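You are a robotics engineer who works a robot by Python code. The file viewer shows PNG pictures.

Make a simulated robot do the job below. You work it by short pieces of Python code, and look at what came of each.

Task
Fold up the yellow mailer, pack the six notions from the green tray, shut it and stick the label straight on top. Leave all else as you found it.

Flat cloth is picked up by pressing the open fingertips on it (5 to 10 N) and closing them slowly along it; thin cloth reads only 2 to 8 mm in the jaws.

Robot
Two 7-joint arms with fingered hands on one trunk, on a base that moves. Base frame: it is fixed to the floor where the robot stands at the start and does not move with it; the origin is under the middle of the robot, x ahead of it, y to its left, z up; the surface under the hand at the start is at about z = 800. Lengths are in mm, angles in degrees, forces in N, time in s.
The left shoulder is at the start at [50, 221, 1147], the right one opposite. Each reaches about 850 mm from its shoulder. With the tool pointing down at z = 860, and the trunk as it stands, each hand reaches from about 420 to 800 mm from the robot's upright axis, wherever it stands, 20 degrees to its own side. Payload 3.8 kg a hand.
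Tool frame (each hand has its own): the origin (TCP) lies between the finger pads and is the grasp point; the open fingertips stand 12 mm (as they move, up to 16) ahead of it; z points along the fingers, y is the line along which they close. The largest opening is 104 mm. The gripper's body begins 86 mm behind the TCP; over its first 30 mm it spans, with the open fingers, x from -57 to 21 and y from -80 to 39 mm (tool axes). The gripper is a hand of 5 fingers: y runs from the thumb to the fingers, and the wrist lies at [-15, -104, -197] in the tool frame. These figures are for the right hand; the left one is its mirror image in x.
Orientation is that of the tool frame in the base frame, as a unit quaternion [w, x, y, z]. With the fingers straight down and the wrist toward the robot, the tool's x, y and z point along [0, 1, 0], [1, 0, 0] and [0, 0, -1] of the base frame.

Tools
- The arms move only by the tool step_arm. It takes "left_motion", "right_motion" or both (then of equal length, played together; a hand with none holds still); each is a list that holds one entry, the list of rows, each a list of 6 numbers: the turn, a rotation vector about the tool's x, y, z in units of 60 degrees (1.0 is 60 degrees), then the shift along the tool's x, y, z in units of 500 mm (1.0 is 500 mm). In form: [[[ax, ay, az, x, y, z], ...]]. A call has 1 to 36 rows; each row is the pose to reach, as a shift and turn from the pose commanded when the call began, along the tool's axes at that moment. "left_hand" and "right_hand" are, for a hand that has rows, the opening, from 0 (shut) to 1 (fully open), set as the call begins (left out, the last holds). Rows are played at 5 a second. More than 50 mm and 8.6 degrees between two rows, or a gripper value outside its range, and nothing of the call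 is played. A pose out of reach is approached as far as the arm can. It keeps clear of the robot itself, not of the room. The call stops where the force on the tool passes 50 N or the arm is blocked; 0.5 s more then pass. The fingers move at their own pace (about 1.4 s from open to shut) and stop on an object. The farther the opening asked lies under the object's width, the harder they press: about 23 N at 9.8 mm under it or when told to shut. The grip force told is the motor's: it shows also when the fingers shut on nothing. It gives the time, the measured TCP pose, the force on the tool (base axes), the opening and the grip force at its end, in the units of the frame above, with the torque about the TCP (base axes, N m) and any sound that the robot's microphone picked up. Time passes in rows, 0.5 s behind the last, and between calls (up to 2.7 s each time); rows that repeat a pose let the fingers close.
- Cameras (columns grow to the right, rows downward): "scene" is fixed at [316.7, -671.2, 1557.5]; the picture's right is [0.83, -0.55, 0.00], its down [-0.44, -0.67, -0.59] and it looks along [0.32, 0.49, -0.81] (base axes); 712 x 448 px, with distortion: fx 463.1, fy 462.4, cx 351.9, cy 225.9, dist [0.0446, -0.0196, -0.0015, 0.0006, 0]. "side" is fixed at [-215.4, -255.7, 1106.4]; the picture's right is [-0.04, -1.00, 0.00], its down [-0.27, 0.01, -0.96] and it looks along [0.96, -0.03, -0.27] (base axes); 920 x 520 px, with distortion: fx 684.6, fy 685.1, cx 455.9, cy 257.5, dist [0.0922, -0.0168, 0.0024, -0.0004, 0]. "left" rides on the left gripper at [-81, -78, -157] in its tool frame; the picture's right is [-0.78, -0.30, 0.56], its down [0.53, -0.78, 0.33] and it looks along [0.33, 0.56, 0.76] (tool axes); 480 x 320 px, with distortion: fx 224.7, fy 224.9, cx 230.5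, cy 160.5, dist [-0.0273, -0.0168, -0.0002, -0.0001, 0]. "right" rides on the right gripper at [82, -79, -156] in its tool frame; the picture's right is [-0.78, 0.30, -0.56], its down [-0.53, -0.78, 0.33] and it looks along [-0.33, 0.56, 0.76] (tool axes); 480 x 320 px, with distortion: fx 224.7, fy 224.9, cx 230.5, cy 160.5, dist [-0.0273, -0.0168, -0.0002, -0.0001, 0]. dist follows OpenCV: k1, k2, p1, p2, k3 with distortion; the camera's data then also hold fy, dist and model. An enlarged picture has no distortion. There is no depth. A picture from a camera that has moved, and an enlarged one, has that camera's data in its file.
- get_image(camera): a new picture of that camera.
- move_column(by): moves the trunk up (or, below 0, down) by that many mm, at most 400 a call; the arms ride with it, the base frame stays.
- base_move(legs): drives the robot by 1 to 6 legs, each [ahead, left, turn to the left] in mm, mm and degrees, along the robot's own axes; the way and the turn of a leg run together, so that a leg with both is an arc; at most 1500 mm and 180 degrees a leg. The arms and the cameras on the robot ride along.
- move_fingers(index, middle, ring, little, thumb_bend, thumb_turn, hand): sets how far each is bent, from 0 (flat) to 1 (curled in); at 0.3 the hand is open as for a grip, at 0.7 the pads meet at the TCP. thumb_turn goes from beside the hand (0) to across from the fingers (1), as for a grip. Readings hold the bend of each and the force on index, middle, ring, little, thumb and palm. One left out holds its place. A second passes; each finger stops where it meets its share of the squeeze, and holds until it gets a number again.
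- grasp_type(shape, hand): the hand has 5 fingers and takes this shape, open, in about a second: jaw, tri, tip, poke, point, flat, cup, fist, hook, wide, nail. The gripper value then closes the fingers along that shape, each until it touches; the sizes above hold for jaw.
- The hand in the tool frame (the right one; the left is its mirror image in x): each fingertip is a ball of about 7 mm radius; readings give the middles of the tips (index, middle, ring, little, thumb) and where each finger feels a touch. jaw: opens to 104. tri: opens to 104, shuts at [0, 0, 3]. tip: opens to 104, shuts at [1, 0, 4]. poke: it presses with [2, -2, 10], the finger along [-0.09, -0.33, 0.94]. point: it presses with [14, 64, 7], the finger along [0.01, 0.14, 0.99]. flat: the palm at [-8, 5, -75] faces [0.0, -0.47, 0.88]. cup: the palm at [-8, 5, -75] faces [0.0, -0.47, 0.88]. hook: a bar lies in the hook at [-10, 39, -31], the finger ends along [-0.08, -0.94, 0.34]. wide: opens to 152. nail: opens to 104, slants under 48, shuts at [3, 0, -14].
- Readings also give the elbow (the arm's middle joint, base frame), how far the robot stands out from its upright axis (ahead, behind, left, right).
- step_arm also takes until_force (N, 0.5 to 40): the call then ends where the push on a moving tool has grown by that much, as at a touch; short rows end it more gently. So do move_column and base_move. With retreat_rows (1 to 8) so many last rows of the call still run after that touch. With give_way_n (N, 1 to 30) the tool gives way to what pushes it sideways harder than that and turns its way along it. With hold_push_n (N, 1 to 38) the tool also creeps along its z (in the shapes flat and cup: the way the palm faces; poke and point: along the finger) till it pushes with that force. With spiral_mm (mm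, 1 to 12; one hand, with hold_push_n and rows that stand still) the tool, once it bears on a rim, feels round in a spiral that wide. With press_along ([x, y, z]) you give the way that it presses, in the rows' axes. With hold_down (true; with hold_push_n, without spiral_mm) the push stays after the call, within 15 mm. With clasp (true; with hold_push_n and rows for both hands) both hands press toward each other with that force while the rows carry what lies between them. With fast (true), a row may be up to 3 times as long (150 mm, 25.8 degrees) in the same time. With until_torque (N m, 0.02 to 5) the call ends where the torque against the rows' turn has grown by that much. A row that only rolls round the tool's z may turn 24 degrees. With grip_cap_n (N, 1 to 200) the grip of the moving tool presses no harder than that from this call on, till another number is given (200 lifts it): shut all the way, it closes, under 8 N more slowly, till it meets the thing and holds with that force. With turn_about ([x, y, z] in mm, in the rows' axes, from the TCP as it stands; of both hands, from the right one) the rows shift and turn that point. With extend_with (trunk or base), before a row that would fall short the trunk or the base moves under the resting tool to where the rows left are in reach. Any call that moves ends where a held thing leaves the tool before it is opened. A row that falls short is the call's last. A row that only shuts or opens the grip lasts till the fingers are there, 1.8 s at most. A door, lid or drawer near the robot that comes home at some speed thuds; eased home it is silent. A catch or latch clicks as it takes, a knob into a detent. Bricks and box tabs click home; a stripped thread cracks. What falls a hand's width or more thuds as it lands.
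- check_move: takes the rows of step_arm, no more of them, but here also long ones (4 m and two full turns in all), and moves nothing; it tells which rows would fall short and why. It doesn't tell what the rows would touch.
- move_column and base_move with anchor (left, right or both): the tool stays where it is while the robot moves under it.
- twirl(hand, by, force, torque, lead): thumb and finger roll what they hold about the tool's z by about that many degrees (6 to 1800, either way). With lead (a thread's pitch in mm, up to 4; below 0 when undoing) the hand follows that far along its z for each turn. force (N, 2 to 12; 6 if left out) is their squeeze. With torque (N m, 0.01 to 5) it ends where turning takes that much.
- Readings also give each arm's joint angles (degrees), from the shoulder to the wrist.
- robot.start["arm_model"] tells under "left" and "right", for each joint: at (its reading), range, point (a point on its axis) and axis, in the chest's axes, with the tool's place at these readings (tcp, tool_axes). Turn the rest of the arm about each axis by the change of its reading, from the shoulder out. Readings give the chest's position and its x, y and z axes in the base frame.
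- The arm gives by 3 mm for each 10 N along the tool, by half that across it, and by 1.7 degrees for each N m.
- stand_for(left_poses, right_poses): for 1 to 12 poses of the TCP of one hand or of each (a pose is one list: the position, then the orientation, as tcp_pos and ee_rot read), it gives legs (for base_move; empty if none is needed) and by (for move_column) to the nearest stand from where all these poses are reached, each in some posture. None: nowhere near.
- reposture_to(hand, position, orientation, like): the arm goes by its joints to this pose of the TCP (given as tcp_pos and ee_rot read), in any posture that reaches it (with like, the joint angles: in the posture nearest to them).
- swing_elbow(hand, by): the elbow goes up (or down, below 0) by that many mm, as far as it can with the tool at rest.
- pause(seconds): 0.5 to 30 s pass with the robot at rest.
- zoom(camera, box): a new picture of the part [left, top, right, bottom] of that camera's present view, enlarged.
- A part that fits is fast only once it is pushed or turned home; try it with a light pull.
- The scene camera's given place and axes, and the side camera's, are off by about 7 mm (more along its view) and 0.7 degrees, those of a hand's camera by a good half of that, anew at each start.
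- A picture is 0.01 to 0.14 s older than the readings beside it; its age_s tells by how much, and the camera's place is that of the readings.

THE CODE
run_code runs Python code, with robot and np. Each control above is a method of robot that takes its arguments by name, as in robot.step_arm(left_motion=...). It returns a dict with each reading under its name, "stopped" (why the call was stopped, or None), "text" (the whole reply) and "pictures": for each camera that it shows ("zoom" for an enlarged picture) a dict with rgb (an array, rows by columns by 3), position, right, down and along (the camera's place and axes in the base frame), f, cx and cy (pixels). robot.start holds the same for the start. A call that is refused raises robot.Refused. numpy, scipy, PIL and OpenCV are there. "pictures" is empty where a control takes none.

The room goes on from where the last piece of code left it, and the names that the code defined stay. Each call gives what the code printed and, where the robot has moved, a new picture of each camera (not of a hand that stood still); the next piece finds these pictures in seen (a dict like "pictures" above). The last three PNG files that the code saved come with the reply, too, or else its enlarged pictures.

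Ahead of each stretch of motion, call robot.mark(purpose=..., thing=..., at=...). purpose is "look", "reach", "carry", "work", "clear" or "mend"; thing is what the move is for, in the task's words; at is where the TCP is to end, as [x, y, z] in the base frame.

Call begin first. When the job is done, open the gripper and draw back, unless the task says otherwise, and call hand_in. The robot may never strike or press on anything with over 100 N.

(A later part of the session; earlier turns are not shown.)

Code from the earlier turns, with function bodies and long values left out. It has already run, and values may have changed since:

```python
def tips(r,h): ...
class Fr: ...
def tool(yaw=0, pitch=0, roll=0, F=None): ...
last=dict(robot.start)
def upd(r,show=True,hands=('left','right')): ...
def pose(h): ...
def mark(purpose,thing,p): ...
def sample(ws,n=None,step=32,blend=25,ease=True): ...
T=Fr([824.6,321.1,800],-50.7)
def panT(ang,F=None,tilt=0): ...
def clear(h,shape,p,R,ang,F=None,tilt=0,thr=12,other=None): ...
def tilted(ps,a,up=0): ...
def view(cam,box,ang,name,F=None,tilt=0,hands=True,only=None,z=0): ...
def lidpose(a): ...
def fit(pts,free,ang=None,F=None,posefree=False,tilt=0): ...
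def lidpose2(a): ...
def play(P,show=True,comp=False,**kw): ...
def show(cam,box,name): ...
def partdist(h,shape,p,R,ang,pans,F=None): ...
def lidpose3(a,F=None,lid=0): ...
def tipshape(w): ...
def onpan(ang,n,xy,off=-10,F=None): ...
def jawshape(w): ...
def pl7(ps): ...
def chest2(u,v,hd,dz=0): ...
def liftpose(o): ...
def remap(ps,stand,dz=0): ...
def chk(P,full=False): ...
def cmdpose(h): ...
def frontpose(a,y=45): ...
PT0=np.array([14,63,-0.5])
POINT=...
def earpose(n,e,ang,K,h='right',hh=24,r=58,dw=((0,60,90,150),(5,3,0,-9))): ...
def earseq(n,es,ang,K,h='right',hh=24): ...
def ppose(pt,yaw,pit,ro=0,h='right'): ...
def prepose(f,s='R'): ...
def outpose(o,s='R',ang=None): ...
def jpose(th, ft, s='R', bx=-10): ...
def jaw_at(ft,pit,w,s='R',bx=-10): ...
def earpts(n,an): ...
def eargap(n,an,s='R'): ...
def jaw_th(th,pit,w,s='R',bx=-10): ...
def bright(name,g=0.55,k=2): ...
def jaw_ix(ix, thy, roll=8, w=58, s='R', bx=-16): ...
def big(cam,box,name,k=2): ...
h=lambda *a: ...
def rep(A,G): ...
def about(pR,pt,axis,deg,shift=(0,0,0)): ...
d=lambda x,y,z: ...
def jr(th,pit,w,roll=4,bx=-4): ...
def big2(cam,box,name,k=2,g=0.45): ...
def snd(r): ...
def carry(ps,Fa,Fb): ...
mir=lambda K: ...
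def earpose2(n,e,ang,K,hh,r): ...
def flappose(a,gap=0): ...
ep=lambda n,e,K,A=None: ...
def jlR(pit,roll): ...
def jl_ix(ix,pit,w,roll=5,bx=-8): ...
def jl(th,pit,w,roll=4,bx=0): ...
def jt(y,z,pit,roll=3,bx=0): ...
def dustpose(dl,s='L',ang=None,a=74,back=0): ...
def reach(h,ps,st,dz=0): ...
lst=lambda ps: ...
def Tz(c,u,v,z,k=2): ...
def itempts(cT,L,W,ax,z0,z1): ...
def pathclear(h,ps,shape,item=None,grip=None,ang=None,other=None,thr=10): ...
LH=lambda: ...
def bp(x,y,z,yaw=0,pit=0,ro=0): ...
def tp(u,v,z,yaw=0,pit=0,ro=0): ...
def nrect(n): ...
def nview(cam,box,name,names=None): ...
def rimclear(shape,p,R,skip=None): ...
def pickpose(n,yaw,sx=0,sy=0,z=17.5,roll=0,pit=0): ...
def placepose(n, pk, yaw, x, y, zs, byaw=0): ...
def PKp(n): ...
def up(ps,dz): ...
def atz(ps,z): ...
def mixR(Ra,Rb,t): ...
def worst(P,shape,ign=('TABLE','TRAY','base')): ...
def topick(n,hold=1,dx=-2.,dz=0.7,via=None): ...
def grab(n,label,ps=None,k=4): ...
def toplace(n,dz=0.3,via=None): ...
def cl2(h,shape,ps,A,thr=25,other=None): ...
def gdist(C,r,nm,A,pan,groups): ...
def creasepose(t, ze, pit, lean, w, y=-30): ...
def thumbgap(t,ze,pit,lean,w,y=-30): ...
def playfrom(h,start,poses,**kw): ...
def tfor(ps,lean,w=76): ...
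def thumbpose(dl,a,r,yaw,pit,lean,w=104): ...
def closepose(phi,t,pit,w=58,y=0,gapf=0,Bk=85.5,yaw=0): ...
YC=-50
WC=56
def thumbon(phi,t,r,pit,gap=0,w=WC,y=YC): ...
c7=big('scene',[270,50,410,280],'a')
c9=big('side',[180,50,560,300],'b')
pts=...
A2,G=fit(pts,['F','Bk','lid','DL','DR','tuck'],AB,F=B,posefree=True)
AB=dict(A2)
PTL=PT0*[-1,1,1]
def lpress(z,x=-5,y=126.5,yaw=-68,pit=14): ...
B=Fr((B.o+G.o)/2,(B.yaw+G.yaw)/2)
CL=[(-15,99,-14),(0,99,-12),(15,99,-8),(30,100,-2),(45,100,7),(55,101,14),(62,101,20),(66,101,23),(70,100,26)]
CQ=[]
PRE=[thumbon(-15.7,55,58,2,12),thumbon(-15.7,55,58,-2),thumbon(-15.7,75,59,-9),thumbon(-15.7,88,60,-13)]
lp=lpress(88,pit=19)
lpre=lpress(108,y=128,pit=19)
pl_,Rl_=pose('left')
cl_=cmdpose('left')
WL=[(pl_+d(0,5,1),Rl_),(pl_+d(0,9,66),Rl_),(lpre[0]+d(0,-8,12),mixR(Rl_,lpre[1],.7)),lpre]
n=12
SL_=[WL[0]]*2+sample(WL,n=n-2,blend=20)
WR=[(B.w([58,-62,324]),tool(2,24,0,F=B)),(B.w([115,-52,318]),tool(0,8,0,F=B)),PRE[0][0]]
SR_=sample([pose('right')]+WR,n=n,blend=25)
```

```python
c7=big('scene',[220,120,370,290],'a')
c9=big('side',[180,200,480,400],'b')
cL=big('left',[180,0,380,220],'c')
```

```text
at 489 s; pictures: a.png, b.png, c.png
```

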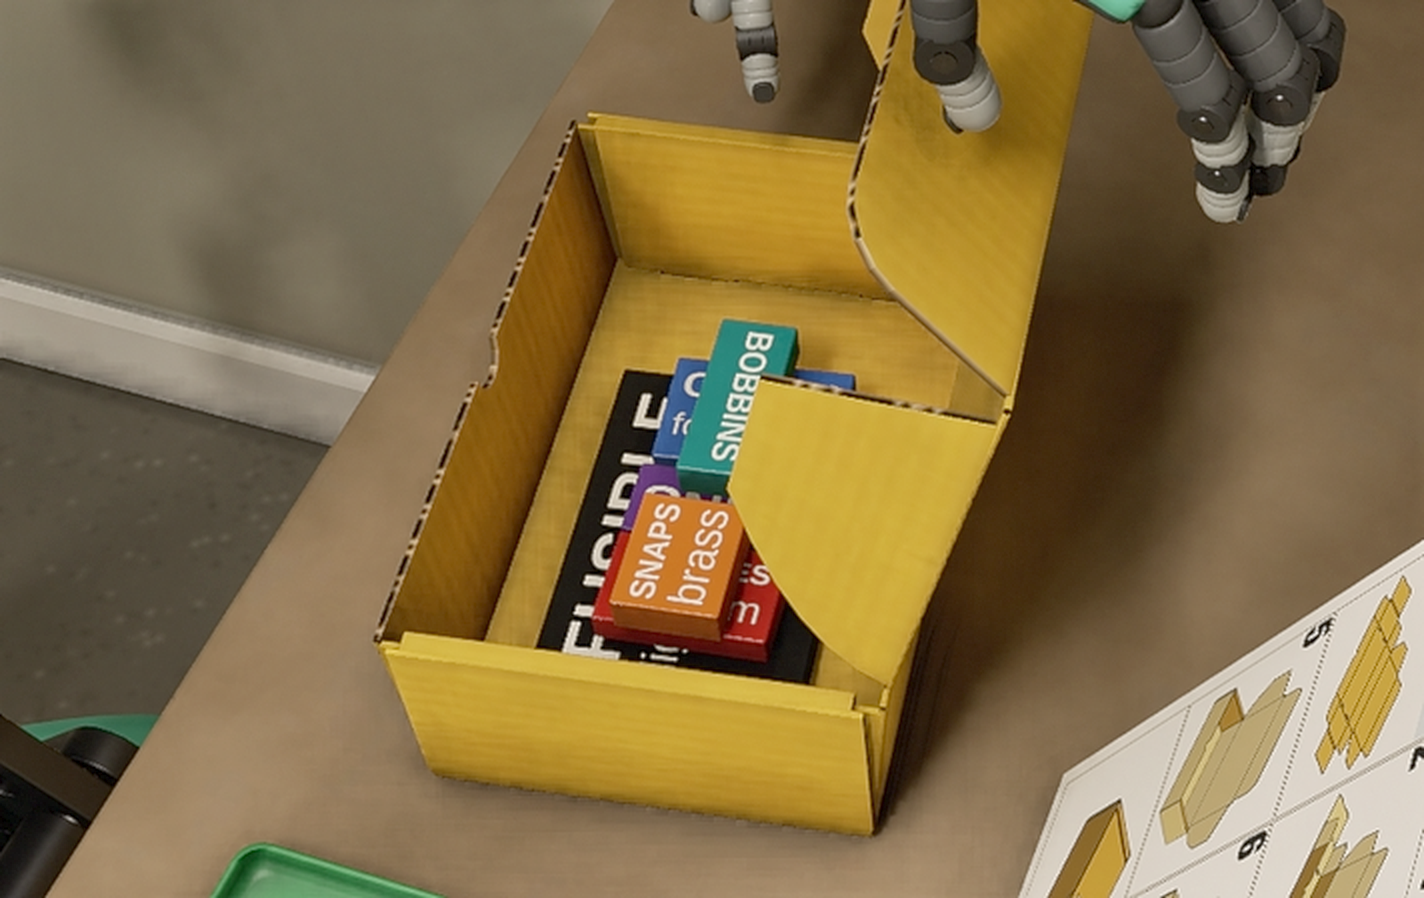

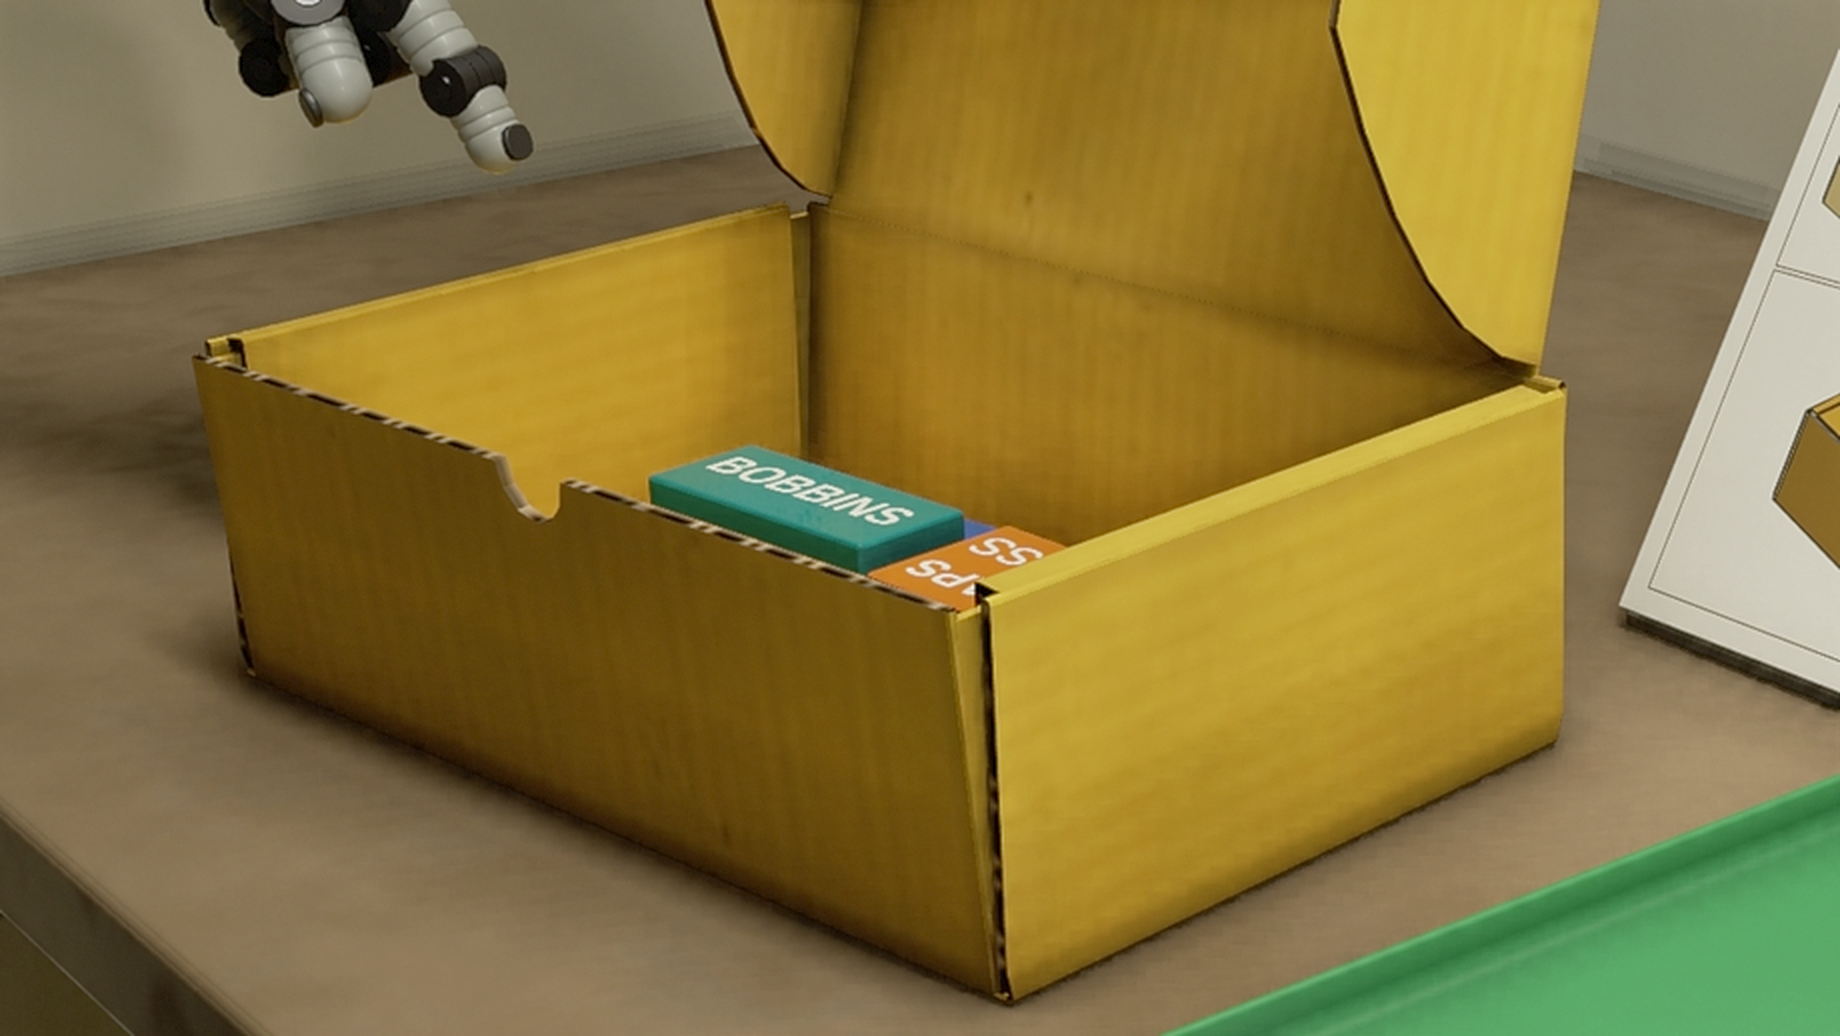

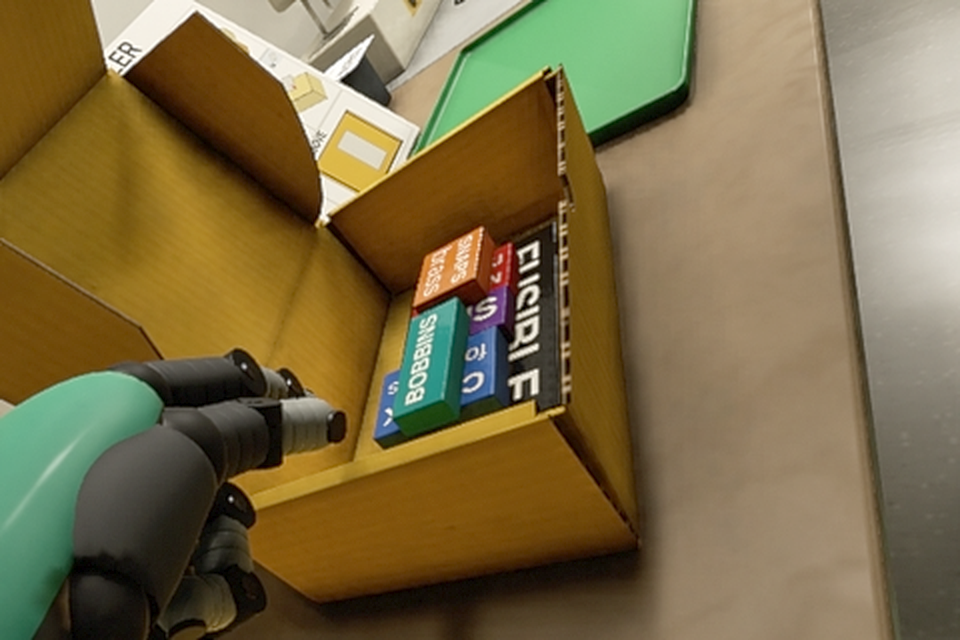

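```python
pts=[(c7,'OR',(-80,-129,-3),h(430,773)),(c7,'OR',(80,-129,-3),h(874,834)),(c7,'OR',(80,-208,-3),h(864,714)),(c7,'OR',(-80,-208,-3),h(384,654)),(c7,'F',(-158,-125.5,-1.5),h(378,637)),(c7,'F',(-158,125.5,-1.5),h(572,124)),
(c7,'lid',(313,-118.5,-1.5),h(1008,411)),(c7,'DR',(281.5,-187.5,-1.5),h(762,378)),(c7,'lid',(158.5,-118.5,-1.5),h(886,690)),
(c9,'F',(-158,125.5,-3),h(193,358)),(c9,'F',(-158,-125.5,-3),h(947,612)),(c9,'OR',(-80,-208,-3),h(990,607)),(c9,'OR',(80,-208,-3),h(1565,400)),(c9,'OR',(80,-129,-3),h(1557,742)),(c9,'lid',(158.5,-118.5,-1.5),h(1535,378)),
(cL,'OL',(-80,208,-3),h(550,419)),(cL,'OL',(-80,129,-3),h(638,546)),(cL,'OL',(80,129,-3),h(320,602)),(cL,'F',(-158,-125.5,-1.5),h(560,68)),(cL,'F',(-158,125.5,-1.5),h(566,408))]
A2,G=fit(pts,['F','Bk','lid'],AB,F=B,posefree=True)
c=view('left',[180,0,380,220],A2,'a',F=G)
c=view('scene',[260,100,340,170],A2,'b',F=G)
print(G.l(tips(last,'left')[0]))
```

```text
{'F': 86.4, 'Bk': 85.4, 'lid': -10.5, 'DR': 101.7, 'FL': 90, 'FR': 90, 'BL': 90, 'BR': 90, 'OL': 90, 'OR': 90, 'SL': 75, 'SR': 75, 'IL': 105, 'IR': 105, 'DL': 102.6, 'tuck': 54.6} res [0.7, 1.1, -0.9, 1.4, -1.3, 0.8, 0.7, -0.6, -0.2, 1.0, 1.4, -2.0, -0.4, 1.0, 0.1, -1.0, 0.1, -0.0, -1.0, -0.4, -0.0, 0.4, 0.5, -0.5, -0.7, -1.0, 1.2, -0.2, 0.5, 0.6, -0.5, 0.2, 2.1, 1.9, -1.2, 2.6, -2.7, -4.3, 0.0, -1.1] [ 163.4 -509.9    3. ] 9.0
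[ -5.08060912 123.79728028 110.7008607 ]
at 489 s; pictures: a.png, b.png
```

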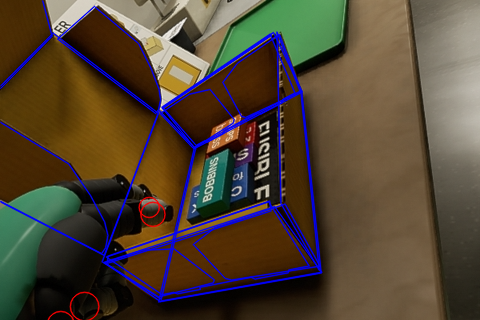

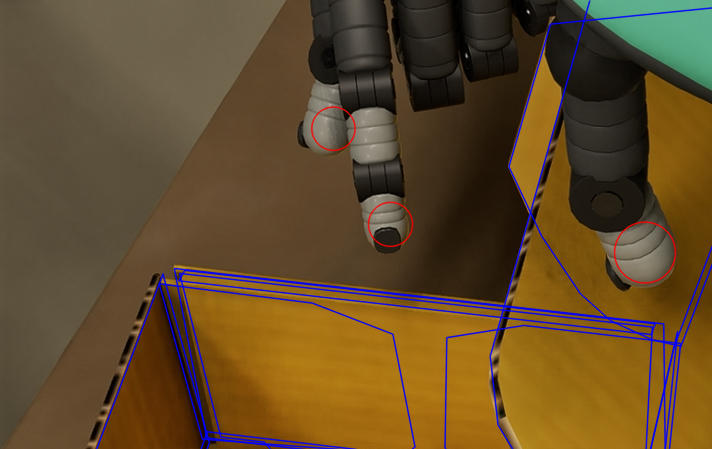

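```python
B=G;AB=dict(A2)
pl_,Rl_=pose('left');tip=tips(last,'left')[0];off_=B.w([-5,127,0])-tip;off_[2]=0
z0=B.l(tip)[2]
S=[(pl_+off_*f+[0,0,z-z0],Rl_) for f,z in((.7,105),(1,100),(1,95),(1,91),(1,88),(1,85),(1,82),(1,79),(1,76),(1,73),(1,70))]
mark('work','left wall of the mailer (hold it down)',S[4][0])
r=play({'left':S},until_force=13)
print(B.l(tips(last,'left')[0]).round(1),last.get('left_touch'))
c=view('scene',[240,90,360,190],AB,'b')
```

```text
t 491.4 stopped: stopped in row 11 (left hand): the force on the tool changed by as much as was asked; the commanded pose now lies on the row's line, as far along as the tool got {}
  left T [ 120.  -328.2   61.8] F [-0.9  0.7  6.8] w 0.0 ff [7.2, 0.0, 0.0, 0.1, 0.1, 0.1] q [30, 85, -46, 98, 147, -42, -87] elb [-253. -137.  334.]
[ -3.5 124.4  83. ] [[-13.9, 64.7, 3.3], None, None, None, None]
at 492 s; pictures: scene, left, side, b.png
```

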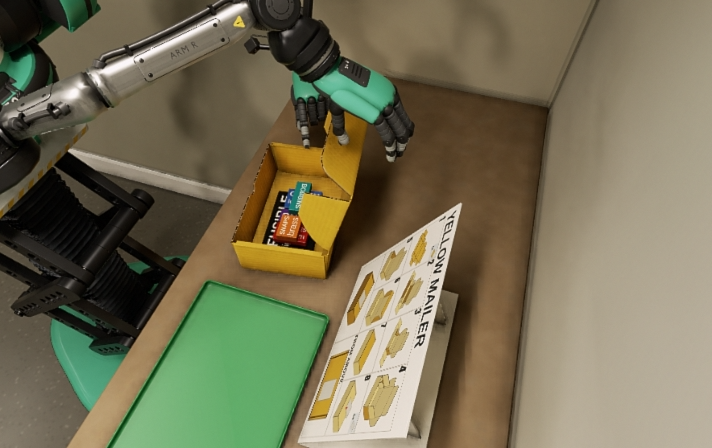

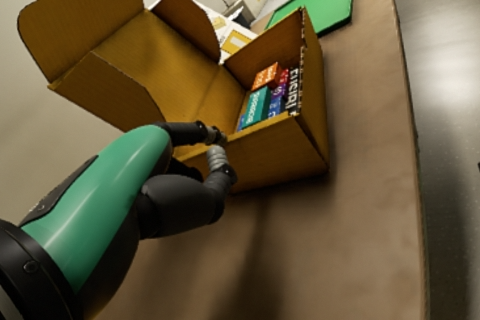

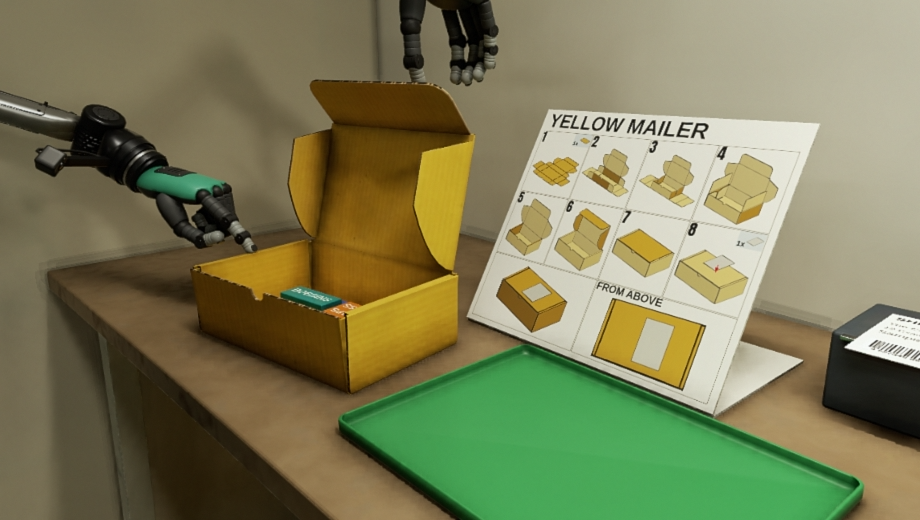

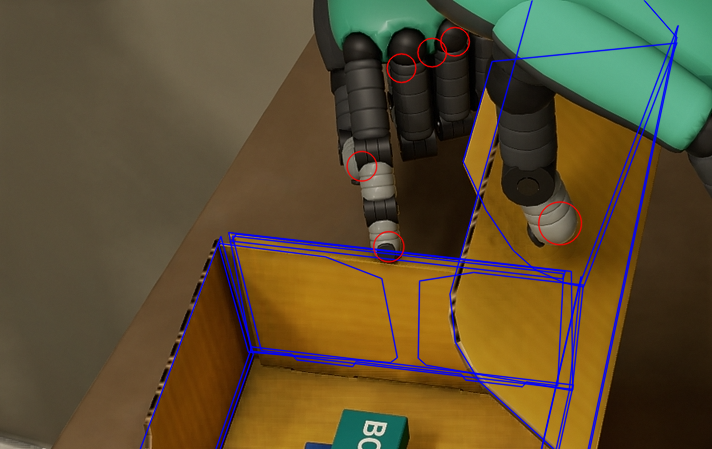

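```python
c7=big('scene',[220,120,370,290],'a')
c9=big('side',[180,200,480,400],'b')
```

```text
at 492 s; pictures: a.png, b.png
```

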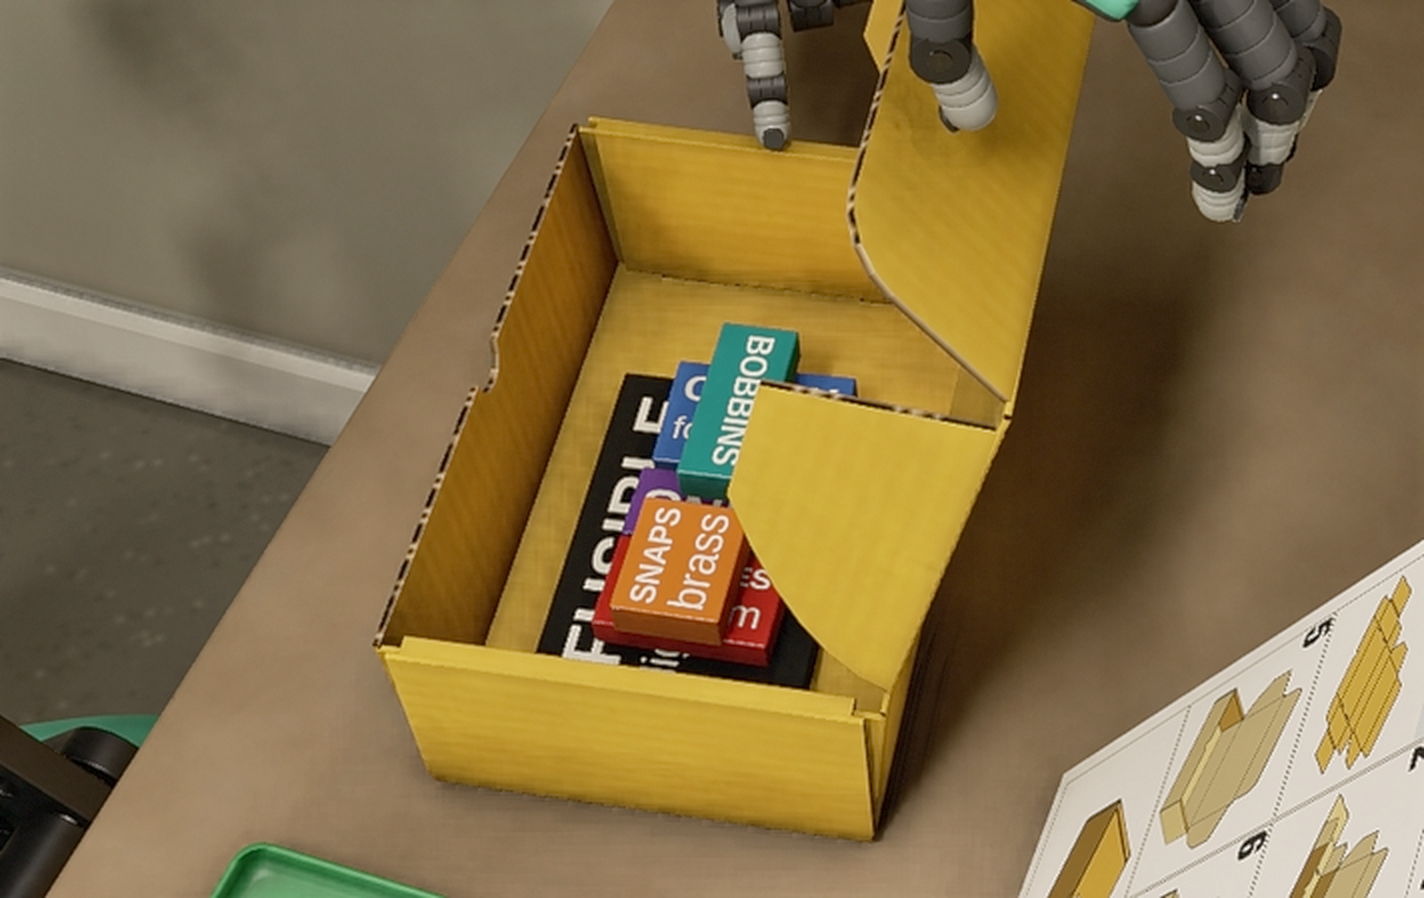

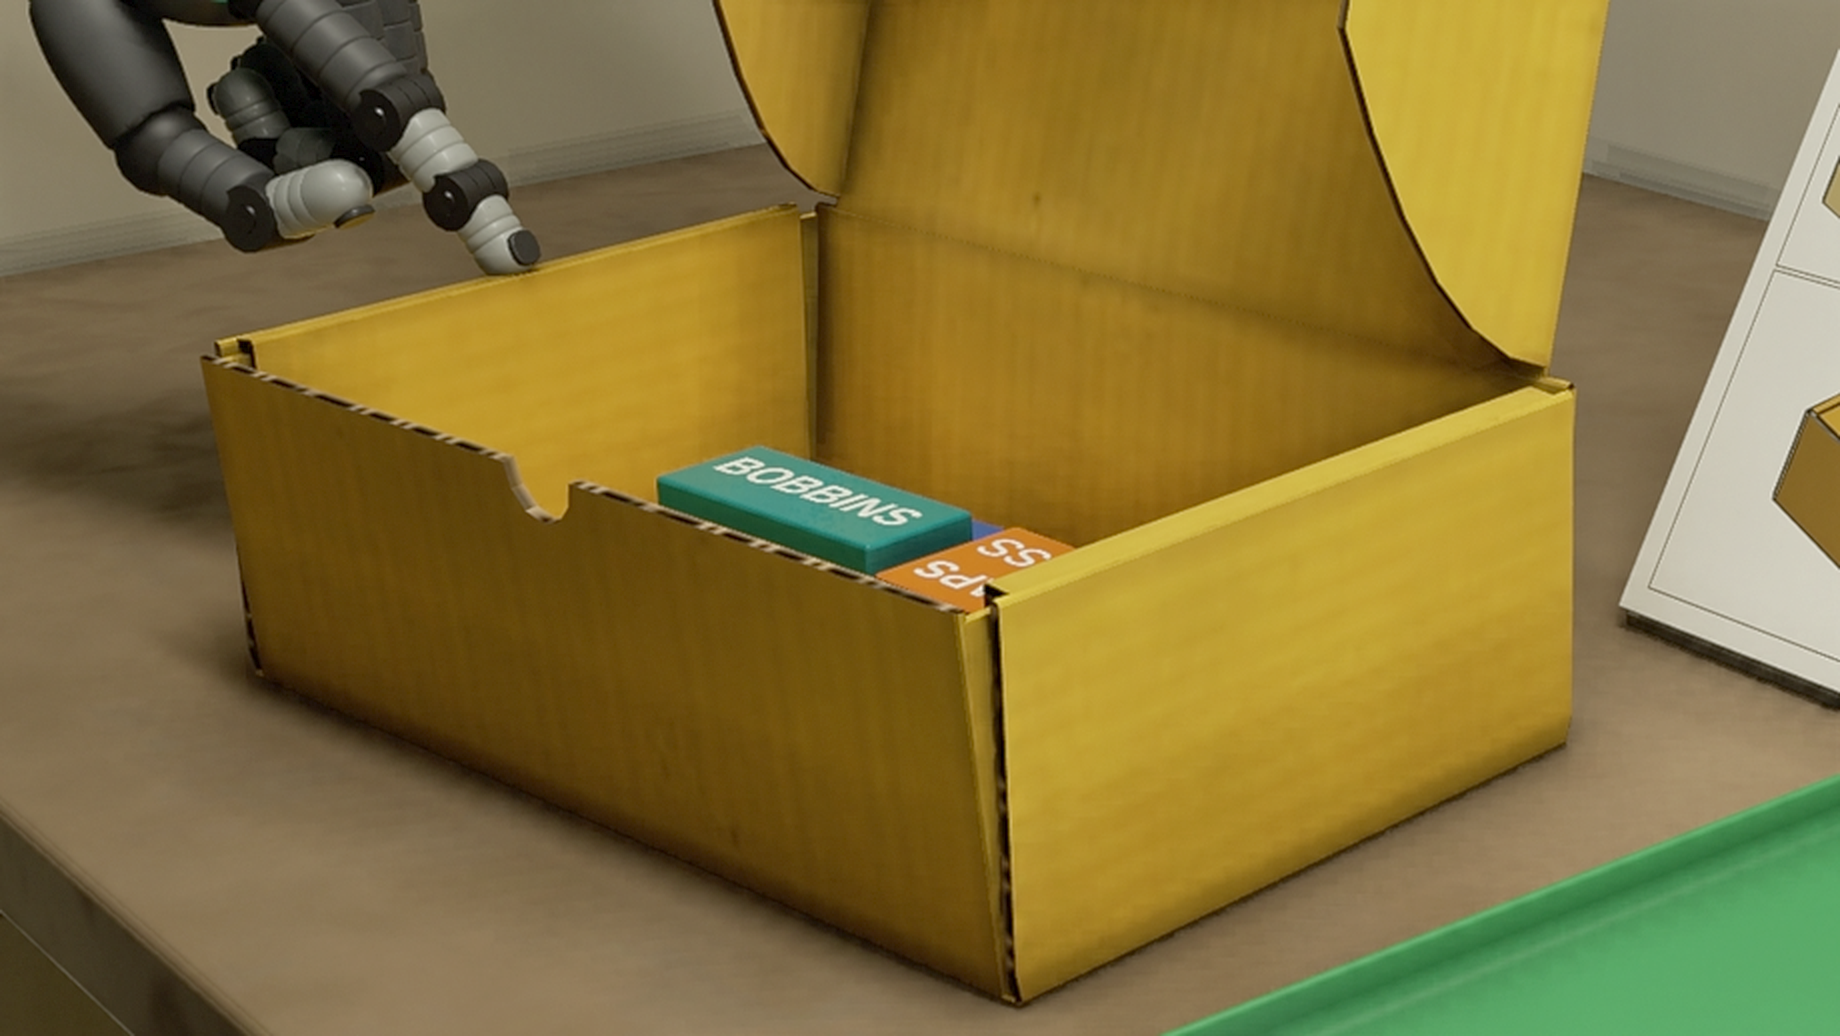

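```python
B=Fr(B.o+d(0.3,-2.3,0),B.yaw)
CQ=[closepose(*a,w=WC,y=YC,Bk=85)[:2] for a in CL]
PRE=[thumbon(-15.3,55,58,2,12),thumbon(-15.3,55,58,-2),thumbon(-15.3,75,59,-9),thumbon(-15.3,88,60,-13)]
S1=sample([pose('right')]+[x[0] for x in PRE[1:]]+[CQ[0][0]],step=17,blend=10,ease=False)
S2=sample([x[0] for x in CQ[:4]],step=17,blend=10,ease=False)
S=S1+S2
pl_,Rl_=pose('left');Ls=[(pl_+d(0,1,-7)*min(1,(i+1)/3),Rl_) for i in range(len(S))]
mark('work','lid of the mailer',CQ[3][0][0])
r=play({'left':Ls,'right':S});print(len(S),last.get('right_touch'),B.l(pose('right')[0]),B.l(CQ[3][0][0]),B.l(tips(last,'left')[0]))
c=view('scene',[200,70,400,300],CQ[3][1],'a')
c=view('left',[60,0,400,260],CQ[3][1],'b')
```

```text
t 494.6 stopped: None {}
  left T [ 120.1 -328.3   61.8] F [ 0.1 -0.6 17.4] w 96.2 ff [15.8, 0.0, 0.1, 0.1, 0.0, 0.1] q [30, 86, -46, 98, 148, -42, -88] elb [-254. -139.  334.]
  right T [ 171.6 -562.   191.2] F [-1.2  0.5  4. ] w 56.6 ff [0.0, 0.0, 0.0, 0.0, 4.3, 0.0] q [106, 13, -95, 94, 65, -76, 77] elb [  -9. -912.  410.]
13 [None, None, None, None, [-0.4, -33.4, 6.9]] [ -0.41963287 -50.38477883 188.2       ] [  1.01499349 -50.         187.5600327 ] [ -5.05660415 128.60469013  81.87659461]
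at 495 s; pictures: scene, right, left, side, a.png, b.png
```

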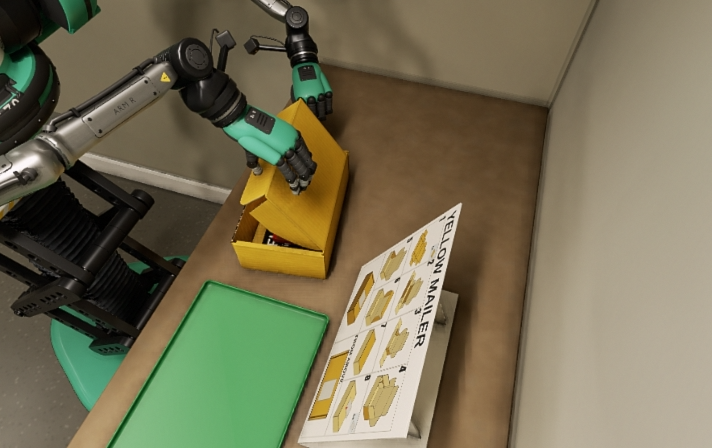

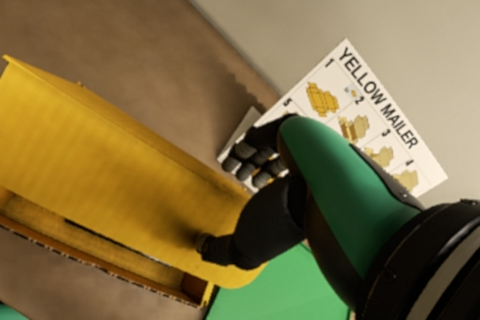

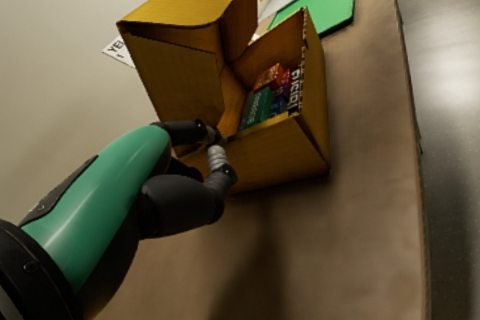

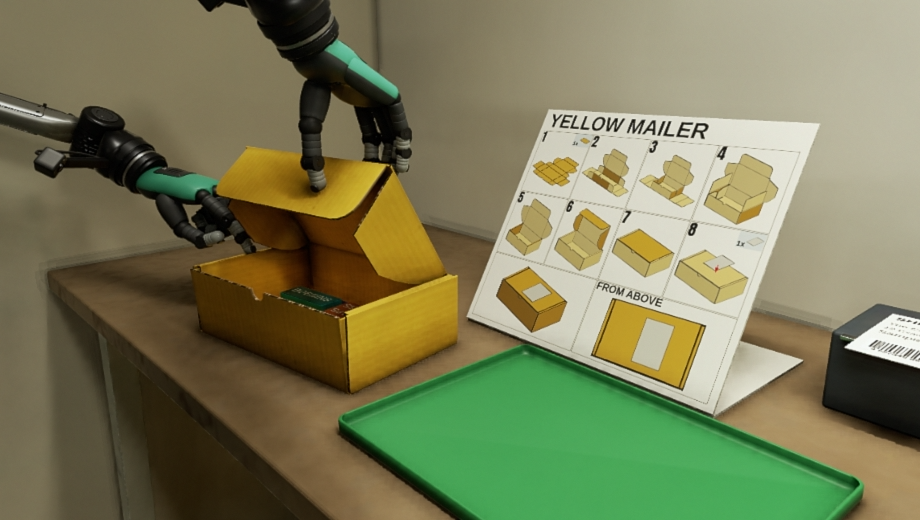

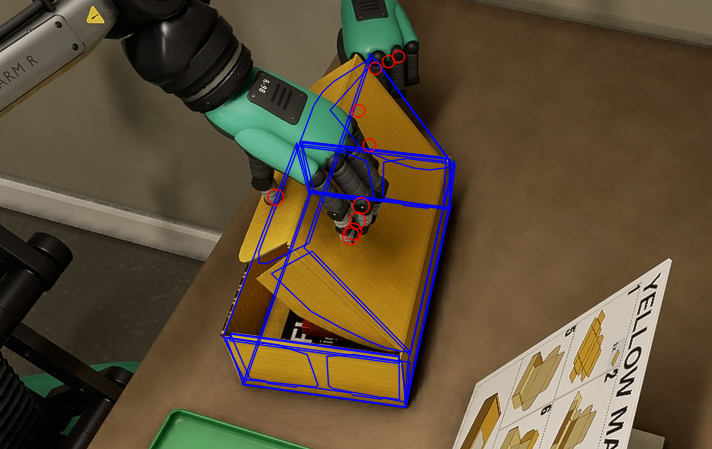

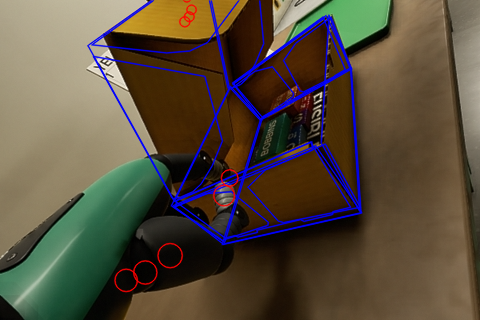

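```python
c7=big('scene',[220,90,370,290],'a')
c9=big('side',[180,120,480,330],'b')
```

```text
at 495 s; pictures: a.png, b.png
```

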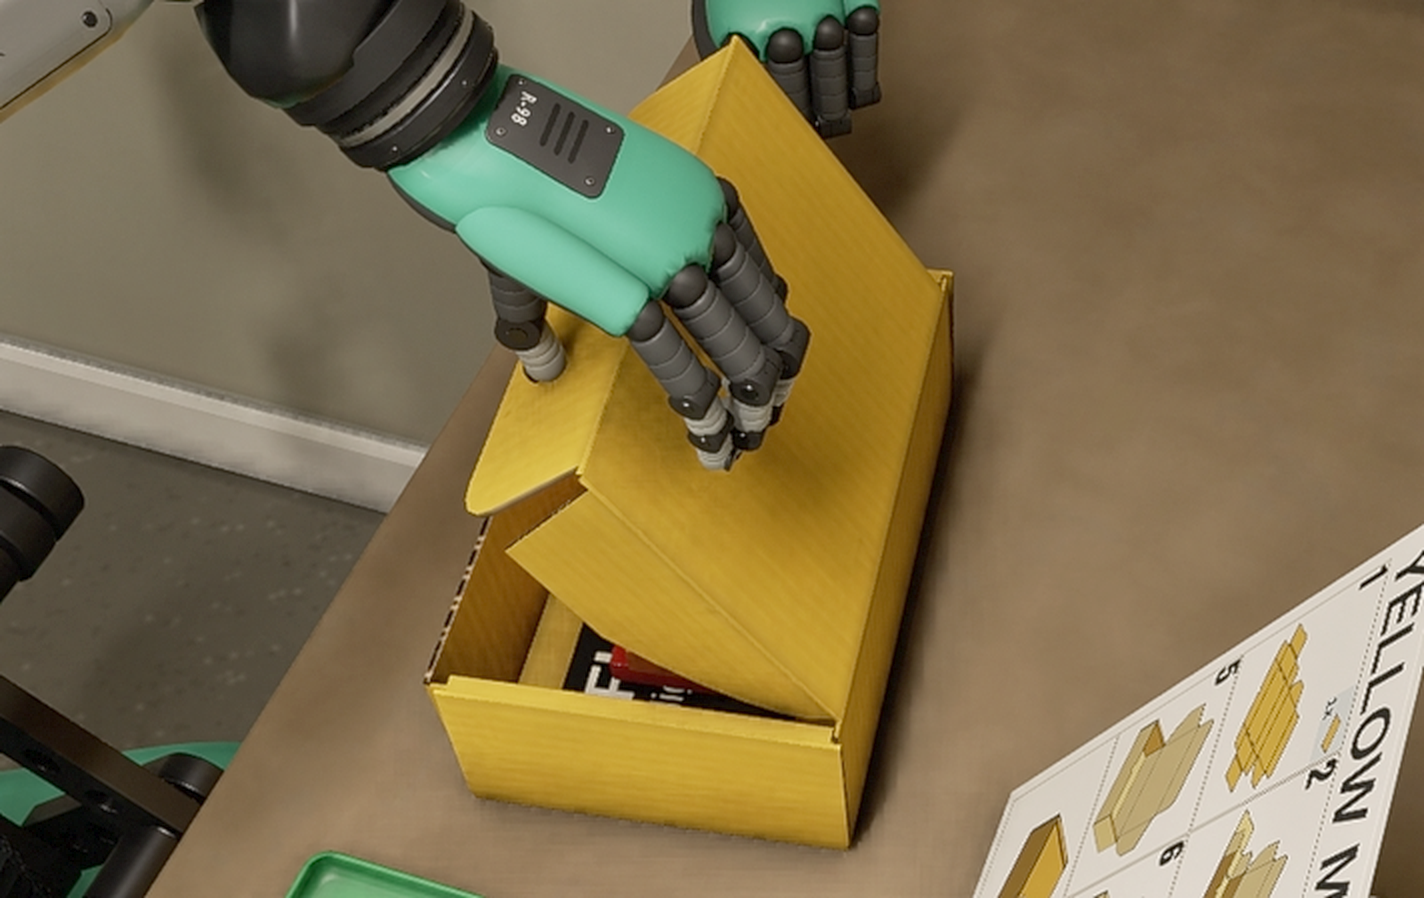

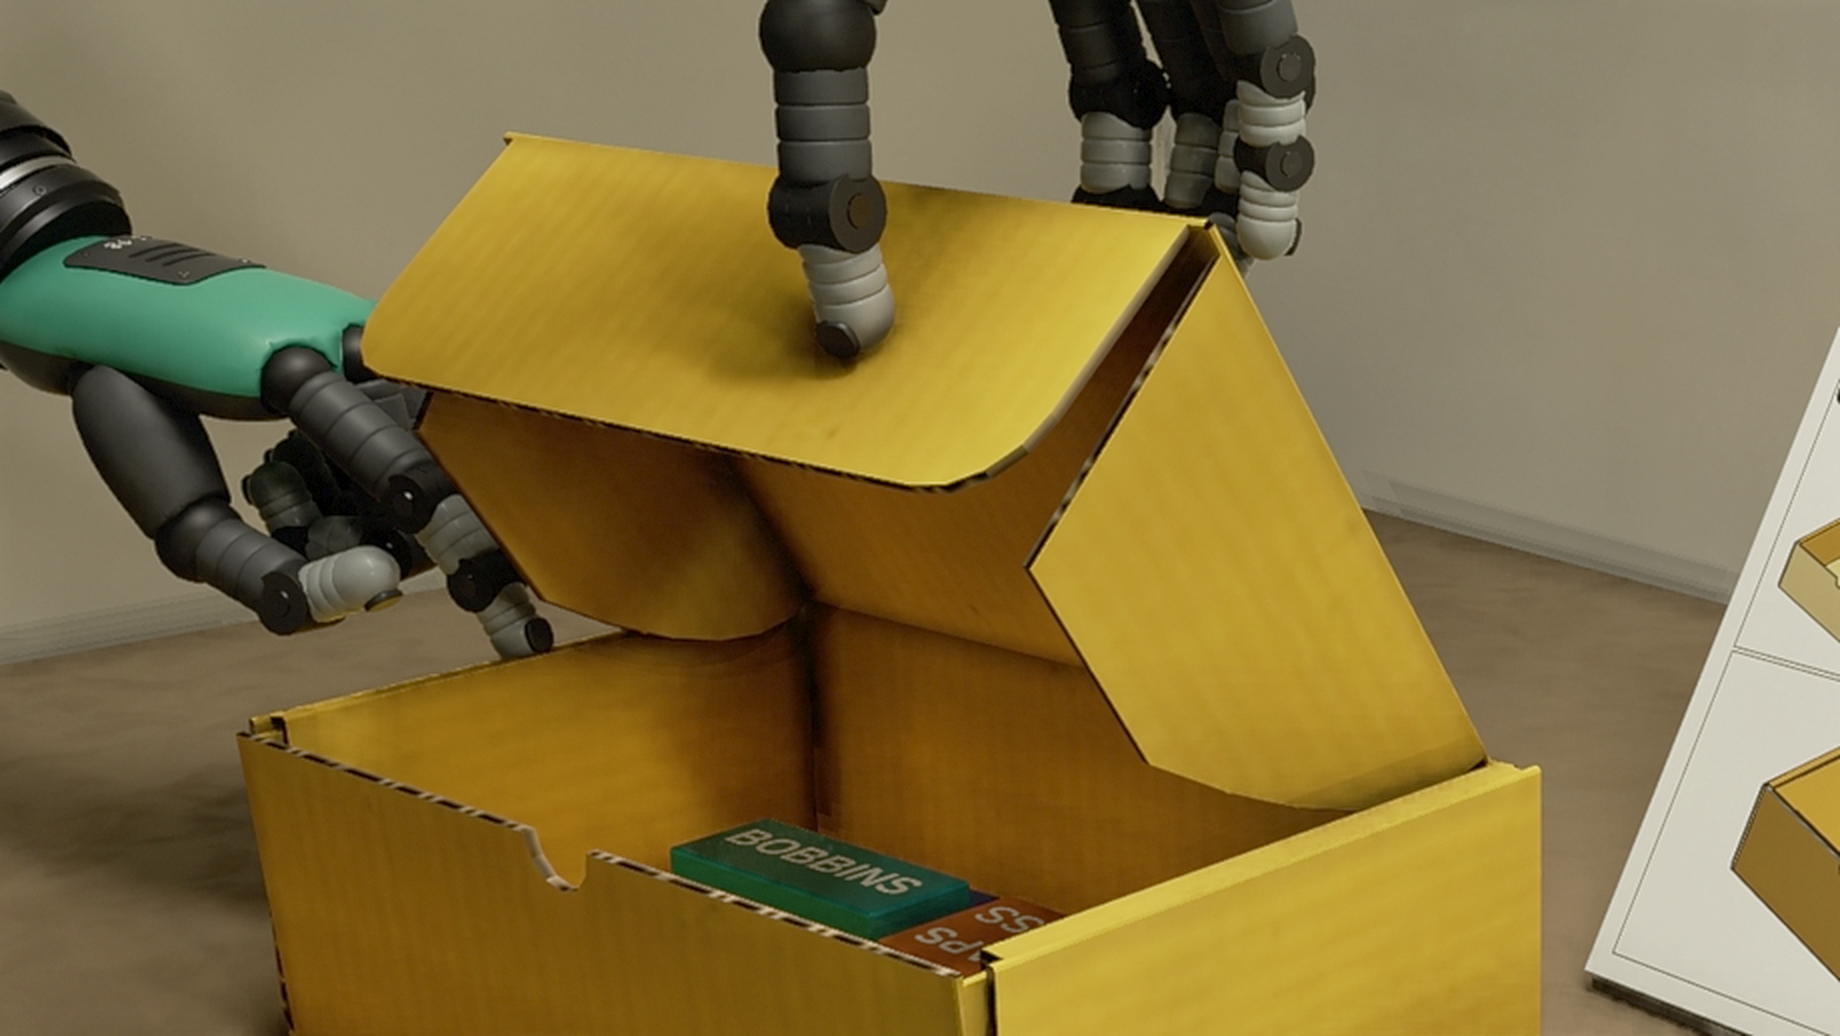

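```python
pts=[(c7,'OR',(-80,-129,-3),h(473,794)),(c7,'OR',(80,-129,-3),h(848,848)),(c7,'OR',(80,-208,-3),h(838,746)),(c7,'F',(-158,-125.5,-1.5),h(427,680)),
(c7,'lid',(313,118.5,-3),h(737,36)),(c7,'lid',(313,-118.5,-3),h(580,476)),(c7,'DR',(281.5,-187.5,-3),h(506,551)),(c7,'tuck',(385,-92,-3),h(466,500)),(c7,'lid',(158.5,-118.5,-3),h(836,722)),
(c9,'lid',(313,118.5,-1.5),h(507,134)),(c9,'lid',(313,-118.5,-1.5),h(1207,223)),(c9,'tuck',(385,-92,-1.5),h(945,488)),(c9,'tuck',(385,92,-1.5),h(385,377)),(c9,'DR',(281.5,-187.5,-1.5),h(1029,568)),(c9,'DR',(226,-187.5,-1.5),h(1146,762)),(c9,'F',(-158,125.5,-3),h(237,736)),(c9,'F',(-158,-125.5,-3),h(953,980)),(c9,'OR',(80,-208,-3),h(1540,775))]
A2,G=fit(pts,['F','Bk','lid','tuck','DR'],CQ[3][1],F=B,posefree=True)
print('phi',A2['Bk']+A2['lid']-90)
Rp,op=panT(A2,G,0)['tuck'];print((tips(last,'right')[4]-op)@Rp-[313,0,0])
Rp,op=panT(A2,G,0)['lid'];print((tips(last,'right')[:2]-op)@Rp-[313,0,0])
print(G.l(onpan(A2,'lid',(158.5,0),-1.5,F=G)),G.l(onpan(A2,'F',(-158,0),0,F=G)))
```

```text
{'F': 86.6, 'Bk': 92.3, 'lid': 29.9, 'DR': 101.0, 'FL': 90, 'FR': 90, 'BL': 90, 'BR': 90, 'OL': 90, 'OR': 90, 'SL': 75, 'SR': 75, 'IL': 105, 'IR': 105, 'DL': 102.6, 'tuck': 100.3} res [-0.2, 2.2, -0.4, 1.8, -0.3, 1.3, -0.1, 1.4, 0.2, -1.4, 0.0, 0.6, -0.8, -0.0, 2.6, -4.2, 1.0, 0.1, -1.0, -0.0, 1.6, 0.5, -3.2, 1.6, 0.6, 1.1, -0.3, -0.4, -0.1, 0.0, -0.7, -0.7, 0.6, -0.0, -0.0, -0.8] [ 164.2 -512.3    3. ] 9.0
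phi 32.19999999999999
[ 38.62088728 -49.87188514  -7.71253824]
[[-42.27887202 -44.71488371 -21.75180441]
 [-42.43350438 -61.8207385  -22.66603681]]
[7.68496543e+01 2.51784395e-14 7.69367600e+01] [-8.31285374e+01  9.70215935e-15  7.64516661e+01]
at 495 s; pictures: none, as the robot has not moved
```

```python
B=Fr((B.o+G.o)/2,(B.yaw+G.yaw)/2);AB.update({'F':86.5,'DR':101.3})
def thumb2(phi,t,Bk,pit,r=38.6,w=WC,y=YC):
    A=dict(AB);A['Bk']=Bk;A['lid']=90+phi-Bk;A['tuck']=t;R=tool(0,pit,0,F=B)
    return (onpan(A,'tuck',(313+r,y),-7.7)-R@[0,-35,2.5],R),A
C2=[thumb2(*a) for a in((32.2,100.3,92.3,-2),(42,100.5,90,4),(52,101,88,11),(60,101,86.5,17),(65,101,86,20),(71,100,86,24))]
for ps,A in C2: print(B.l(ps[0]).round(1),'tip',B.l(onpan(A,'tuck',(385,0),-3)).round(0),cl2('right',jawshape(WC),ps,A,thr=15))
print(B.l(pose('right')[0]))
S=sample([pose('right')]+[x[0] for x in C2[1:4]],step=16,blend=10)
mark('work','lid of the mailer',C2[3][0][0])
r=play({'right':S});print(last.get('right_touch'),B.l(pose('right')[0]),last['left_ft_force'])
c7=big('scene',[200,110,370,290],'a')
c9=big('side',[180,170,480,400],'b')
cL=big('left',[160,0,360,200],'c')
```

```text
[ -3.1 -50.  187.4] tip [-60.   0. 160.] {'lid:index': 9.0, 'lid:middle': 9.0, 'lid:ring': 12.0, 'tuck:thumb': -3.0}
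[-17.1 -50.  169.9] tip [-68.  -0. 136.] {'lid:index': 6.0, 'lid:middle': 6.0, 'lid:ring': 9.0, 'tuck:thumb': -3.0}
[-28.2 -50.  149.6] tip [-73.   0. 109.] {'lid:index': 4.0, 'lid:middle': 4.0, 'lid:ring': 7.0, 'tuck:thumb': -3.0}
[-34.7 -50.  132.2] tip [-74.   0.  87.] {'lid:index': 2.0, 'lid:middle': 2.0, 'lid:ring': 6.0, 'lid:thumb': 15.0, 'tuck:thumb': -3.0}
[-37.9 -50.  120.5] tip [-73.  -0.  73.] {'lid:index': 1.0, 'lid:little': 14.0, 'lid:middle': 0.0, 'lid:ring': 4.0, 'lid:thumb': 14.0, 'tuck:thumb': -3.0}
[-41.8 -50.  106.5] tip [-73.   0.  56.] {'F:thumb': 9.0, 'lid:index': -1.0, 'lid:little': 13.0, 'lid:middle': -1.0, 'lid:ring': 2.0, 'lid:thumb': 13.0, 'tuck:thumb': -3.0}
[ -0.43213731 -50.30388029 188.2       ]
t 496.7 stopped: None {}
  right T [ 135.3 -567.4  137.5] F [-3.3  0.6  2.7] w 55.6 ff [0.0, 0.0, 0.0, 0.0, 4.9, 0.1] q [103, 16, -107, 114, 34, -78, 102] elb [  -4. -918.  388.]
[None, None, None, None, [0.6, -30.9, 5.4]] [-37.10538554 -50.03394643 134.5       ] [0.2, -1.8, 16.5]
at 497 s; pictures: scene, right, side, a.png, b.png, c.png
```

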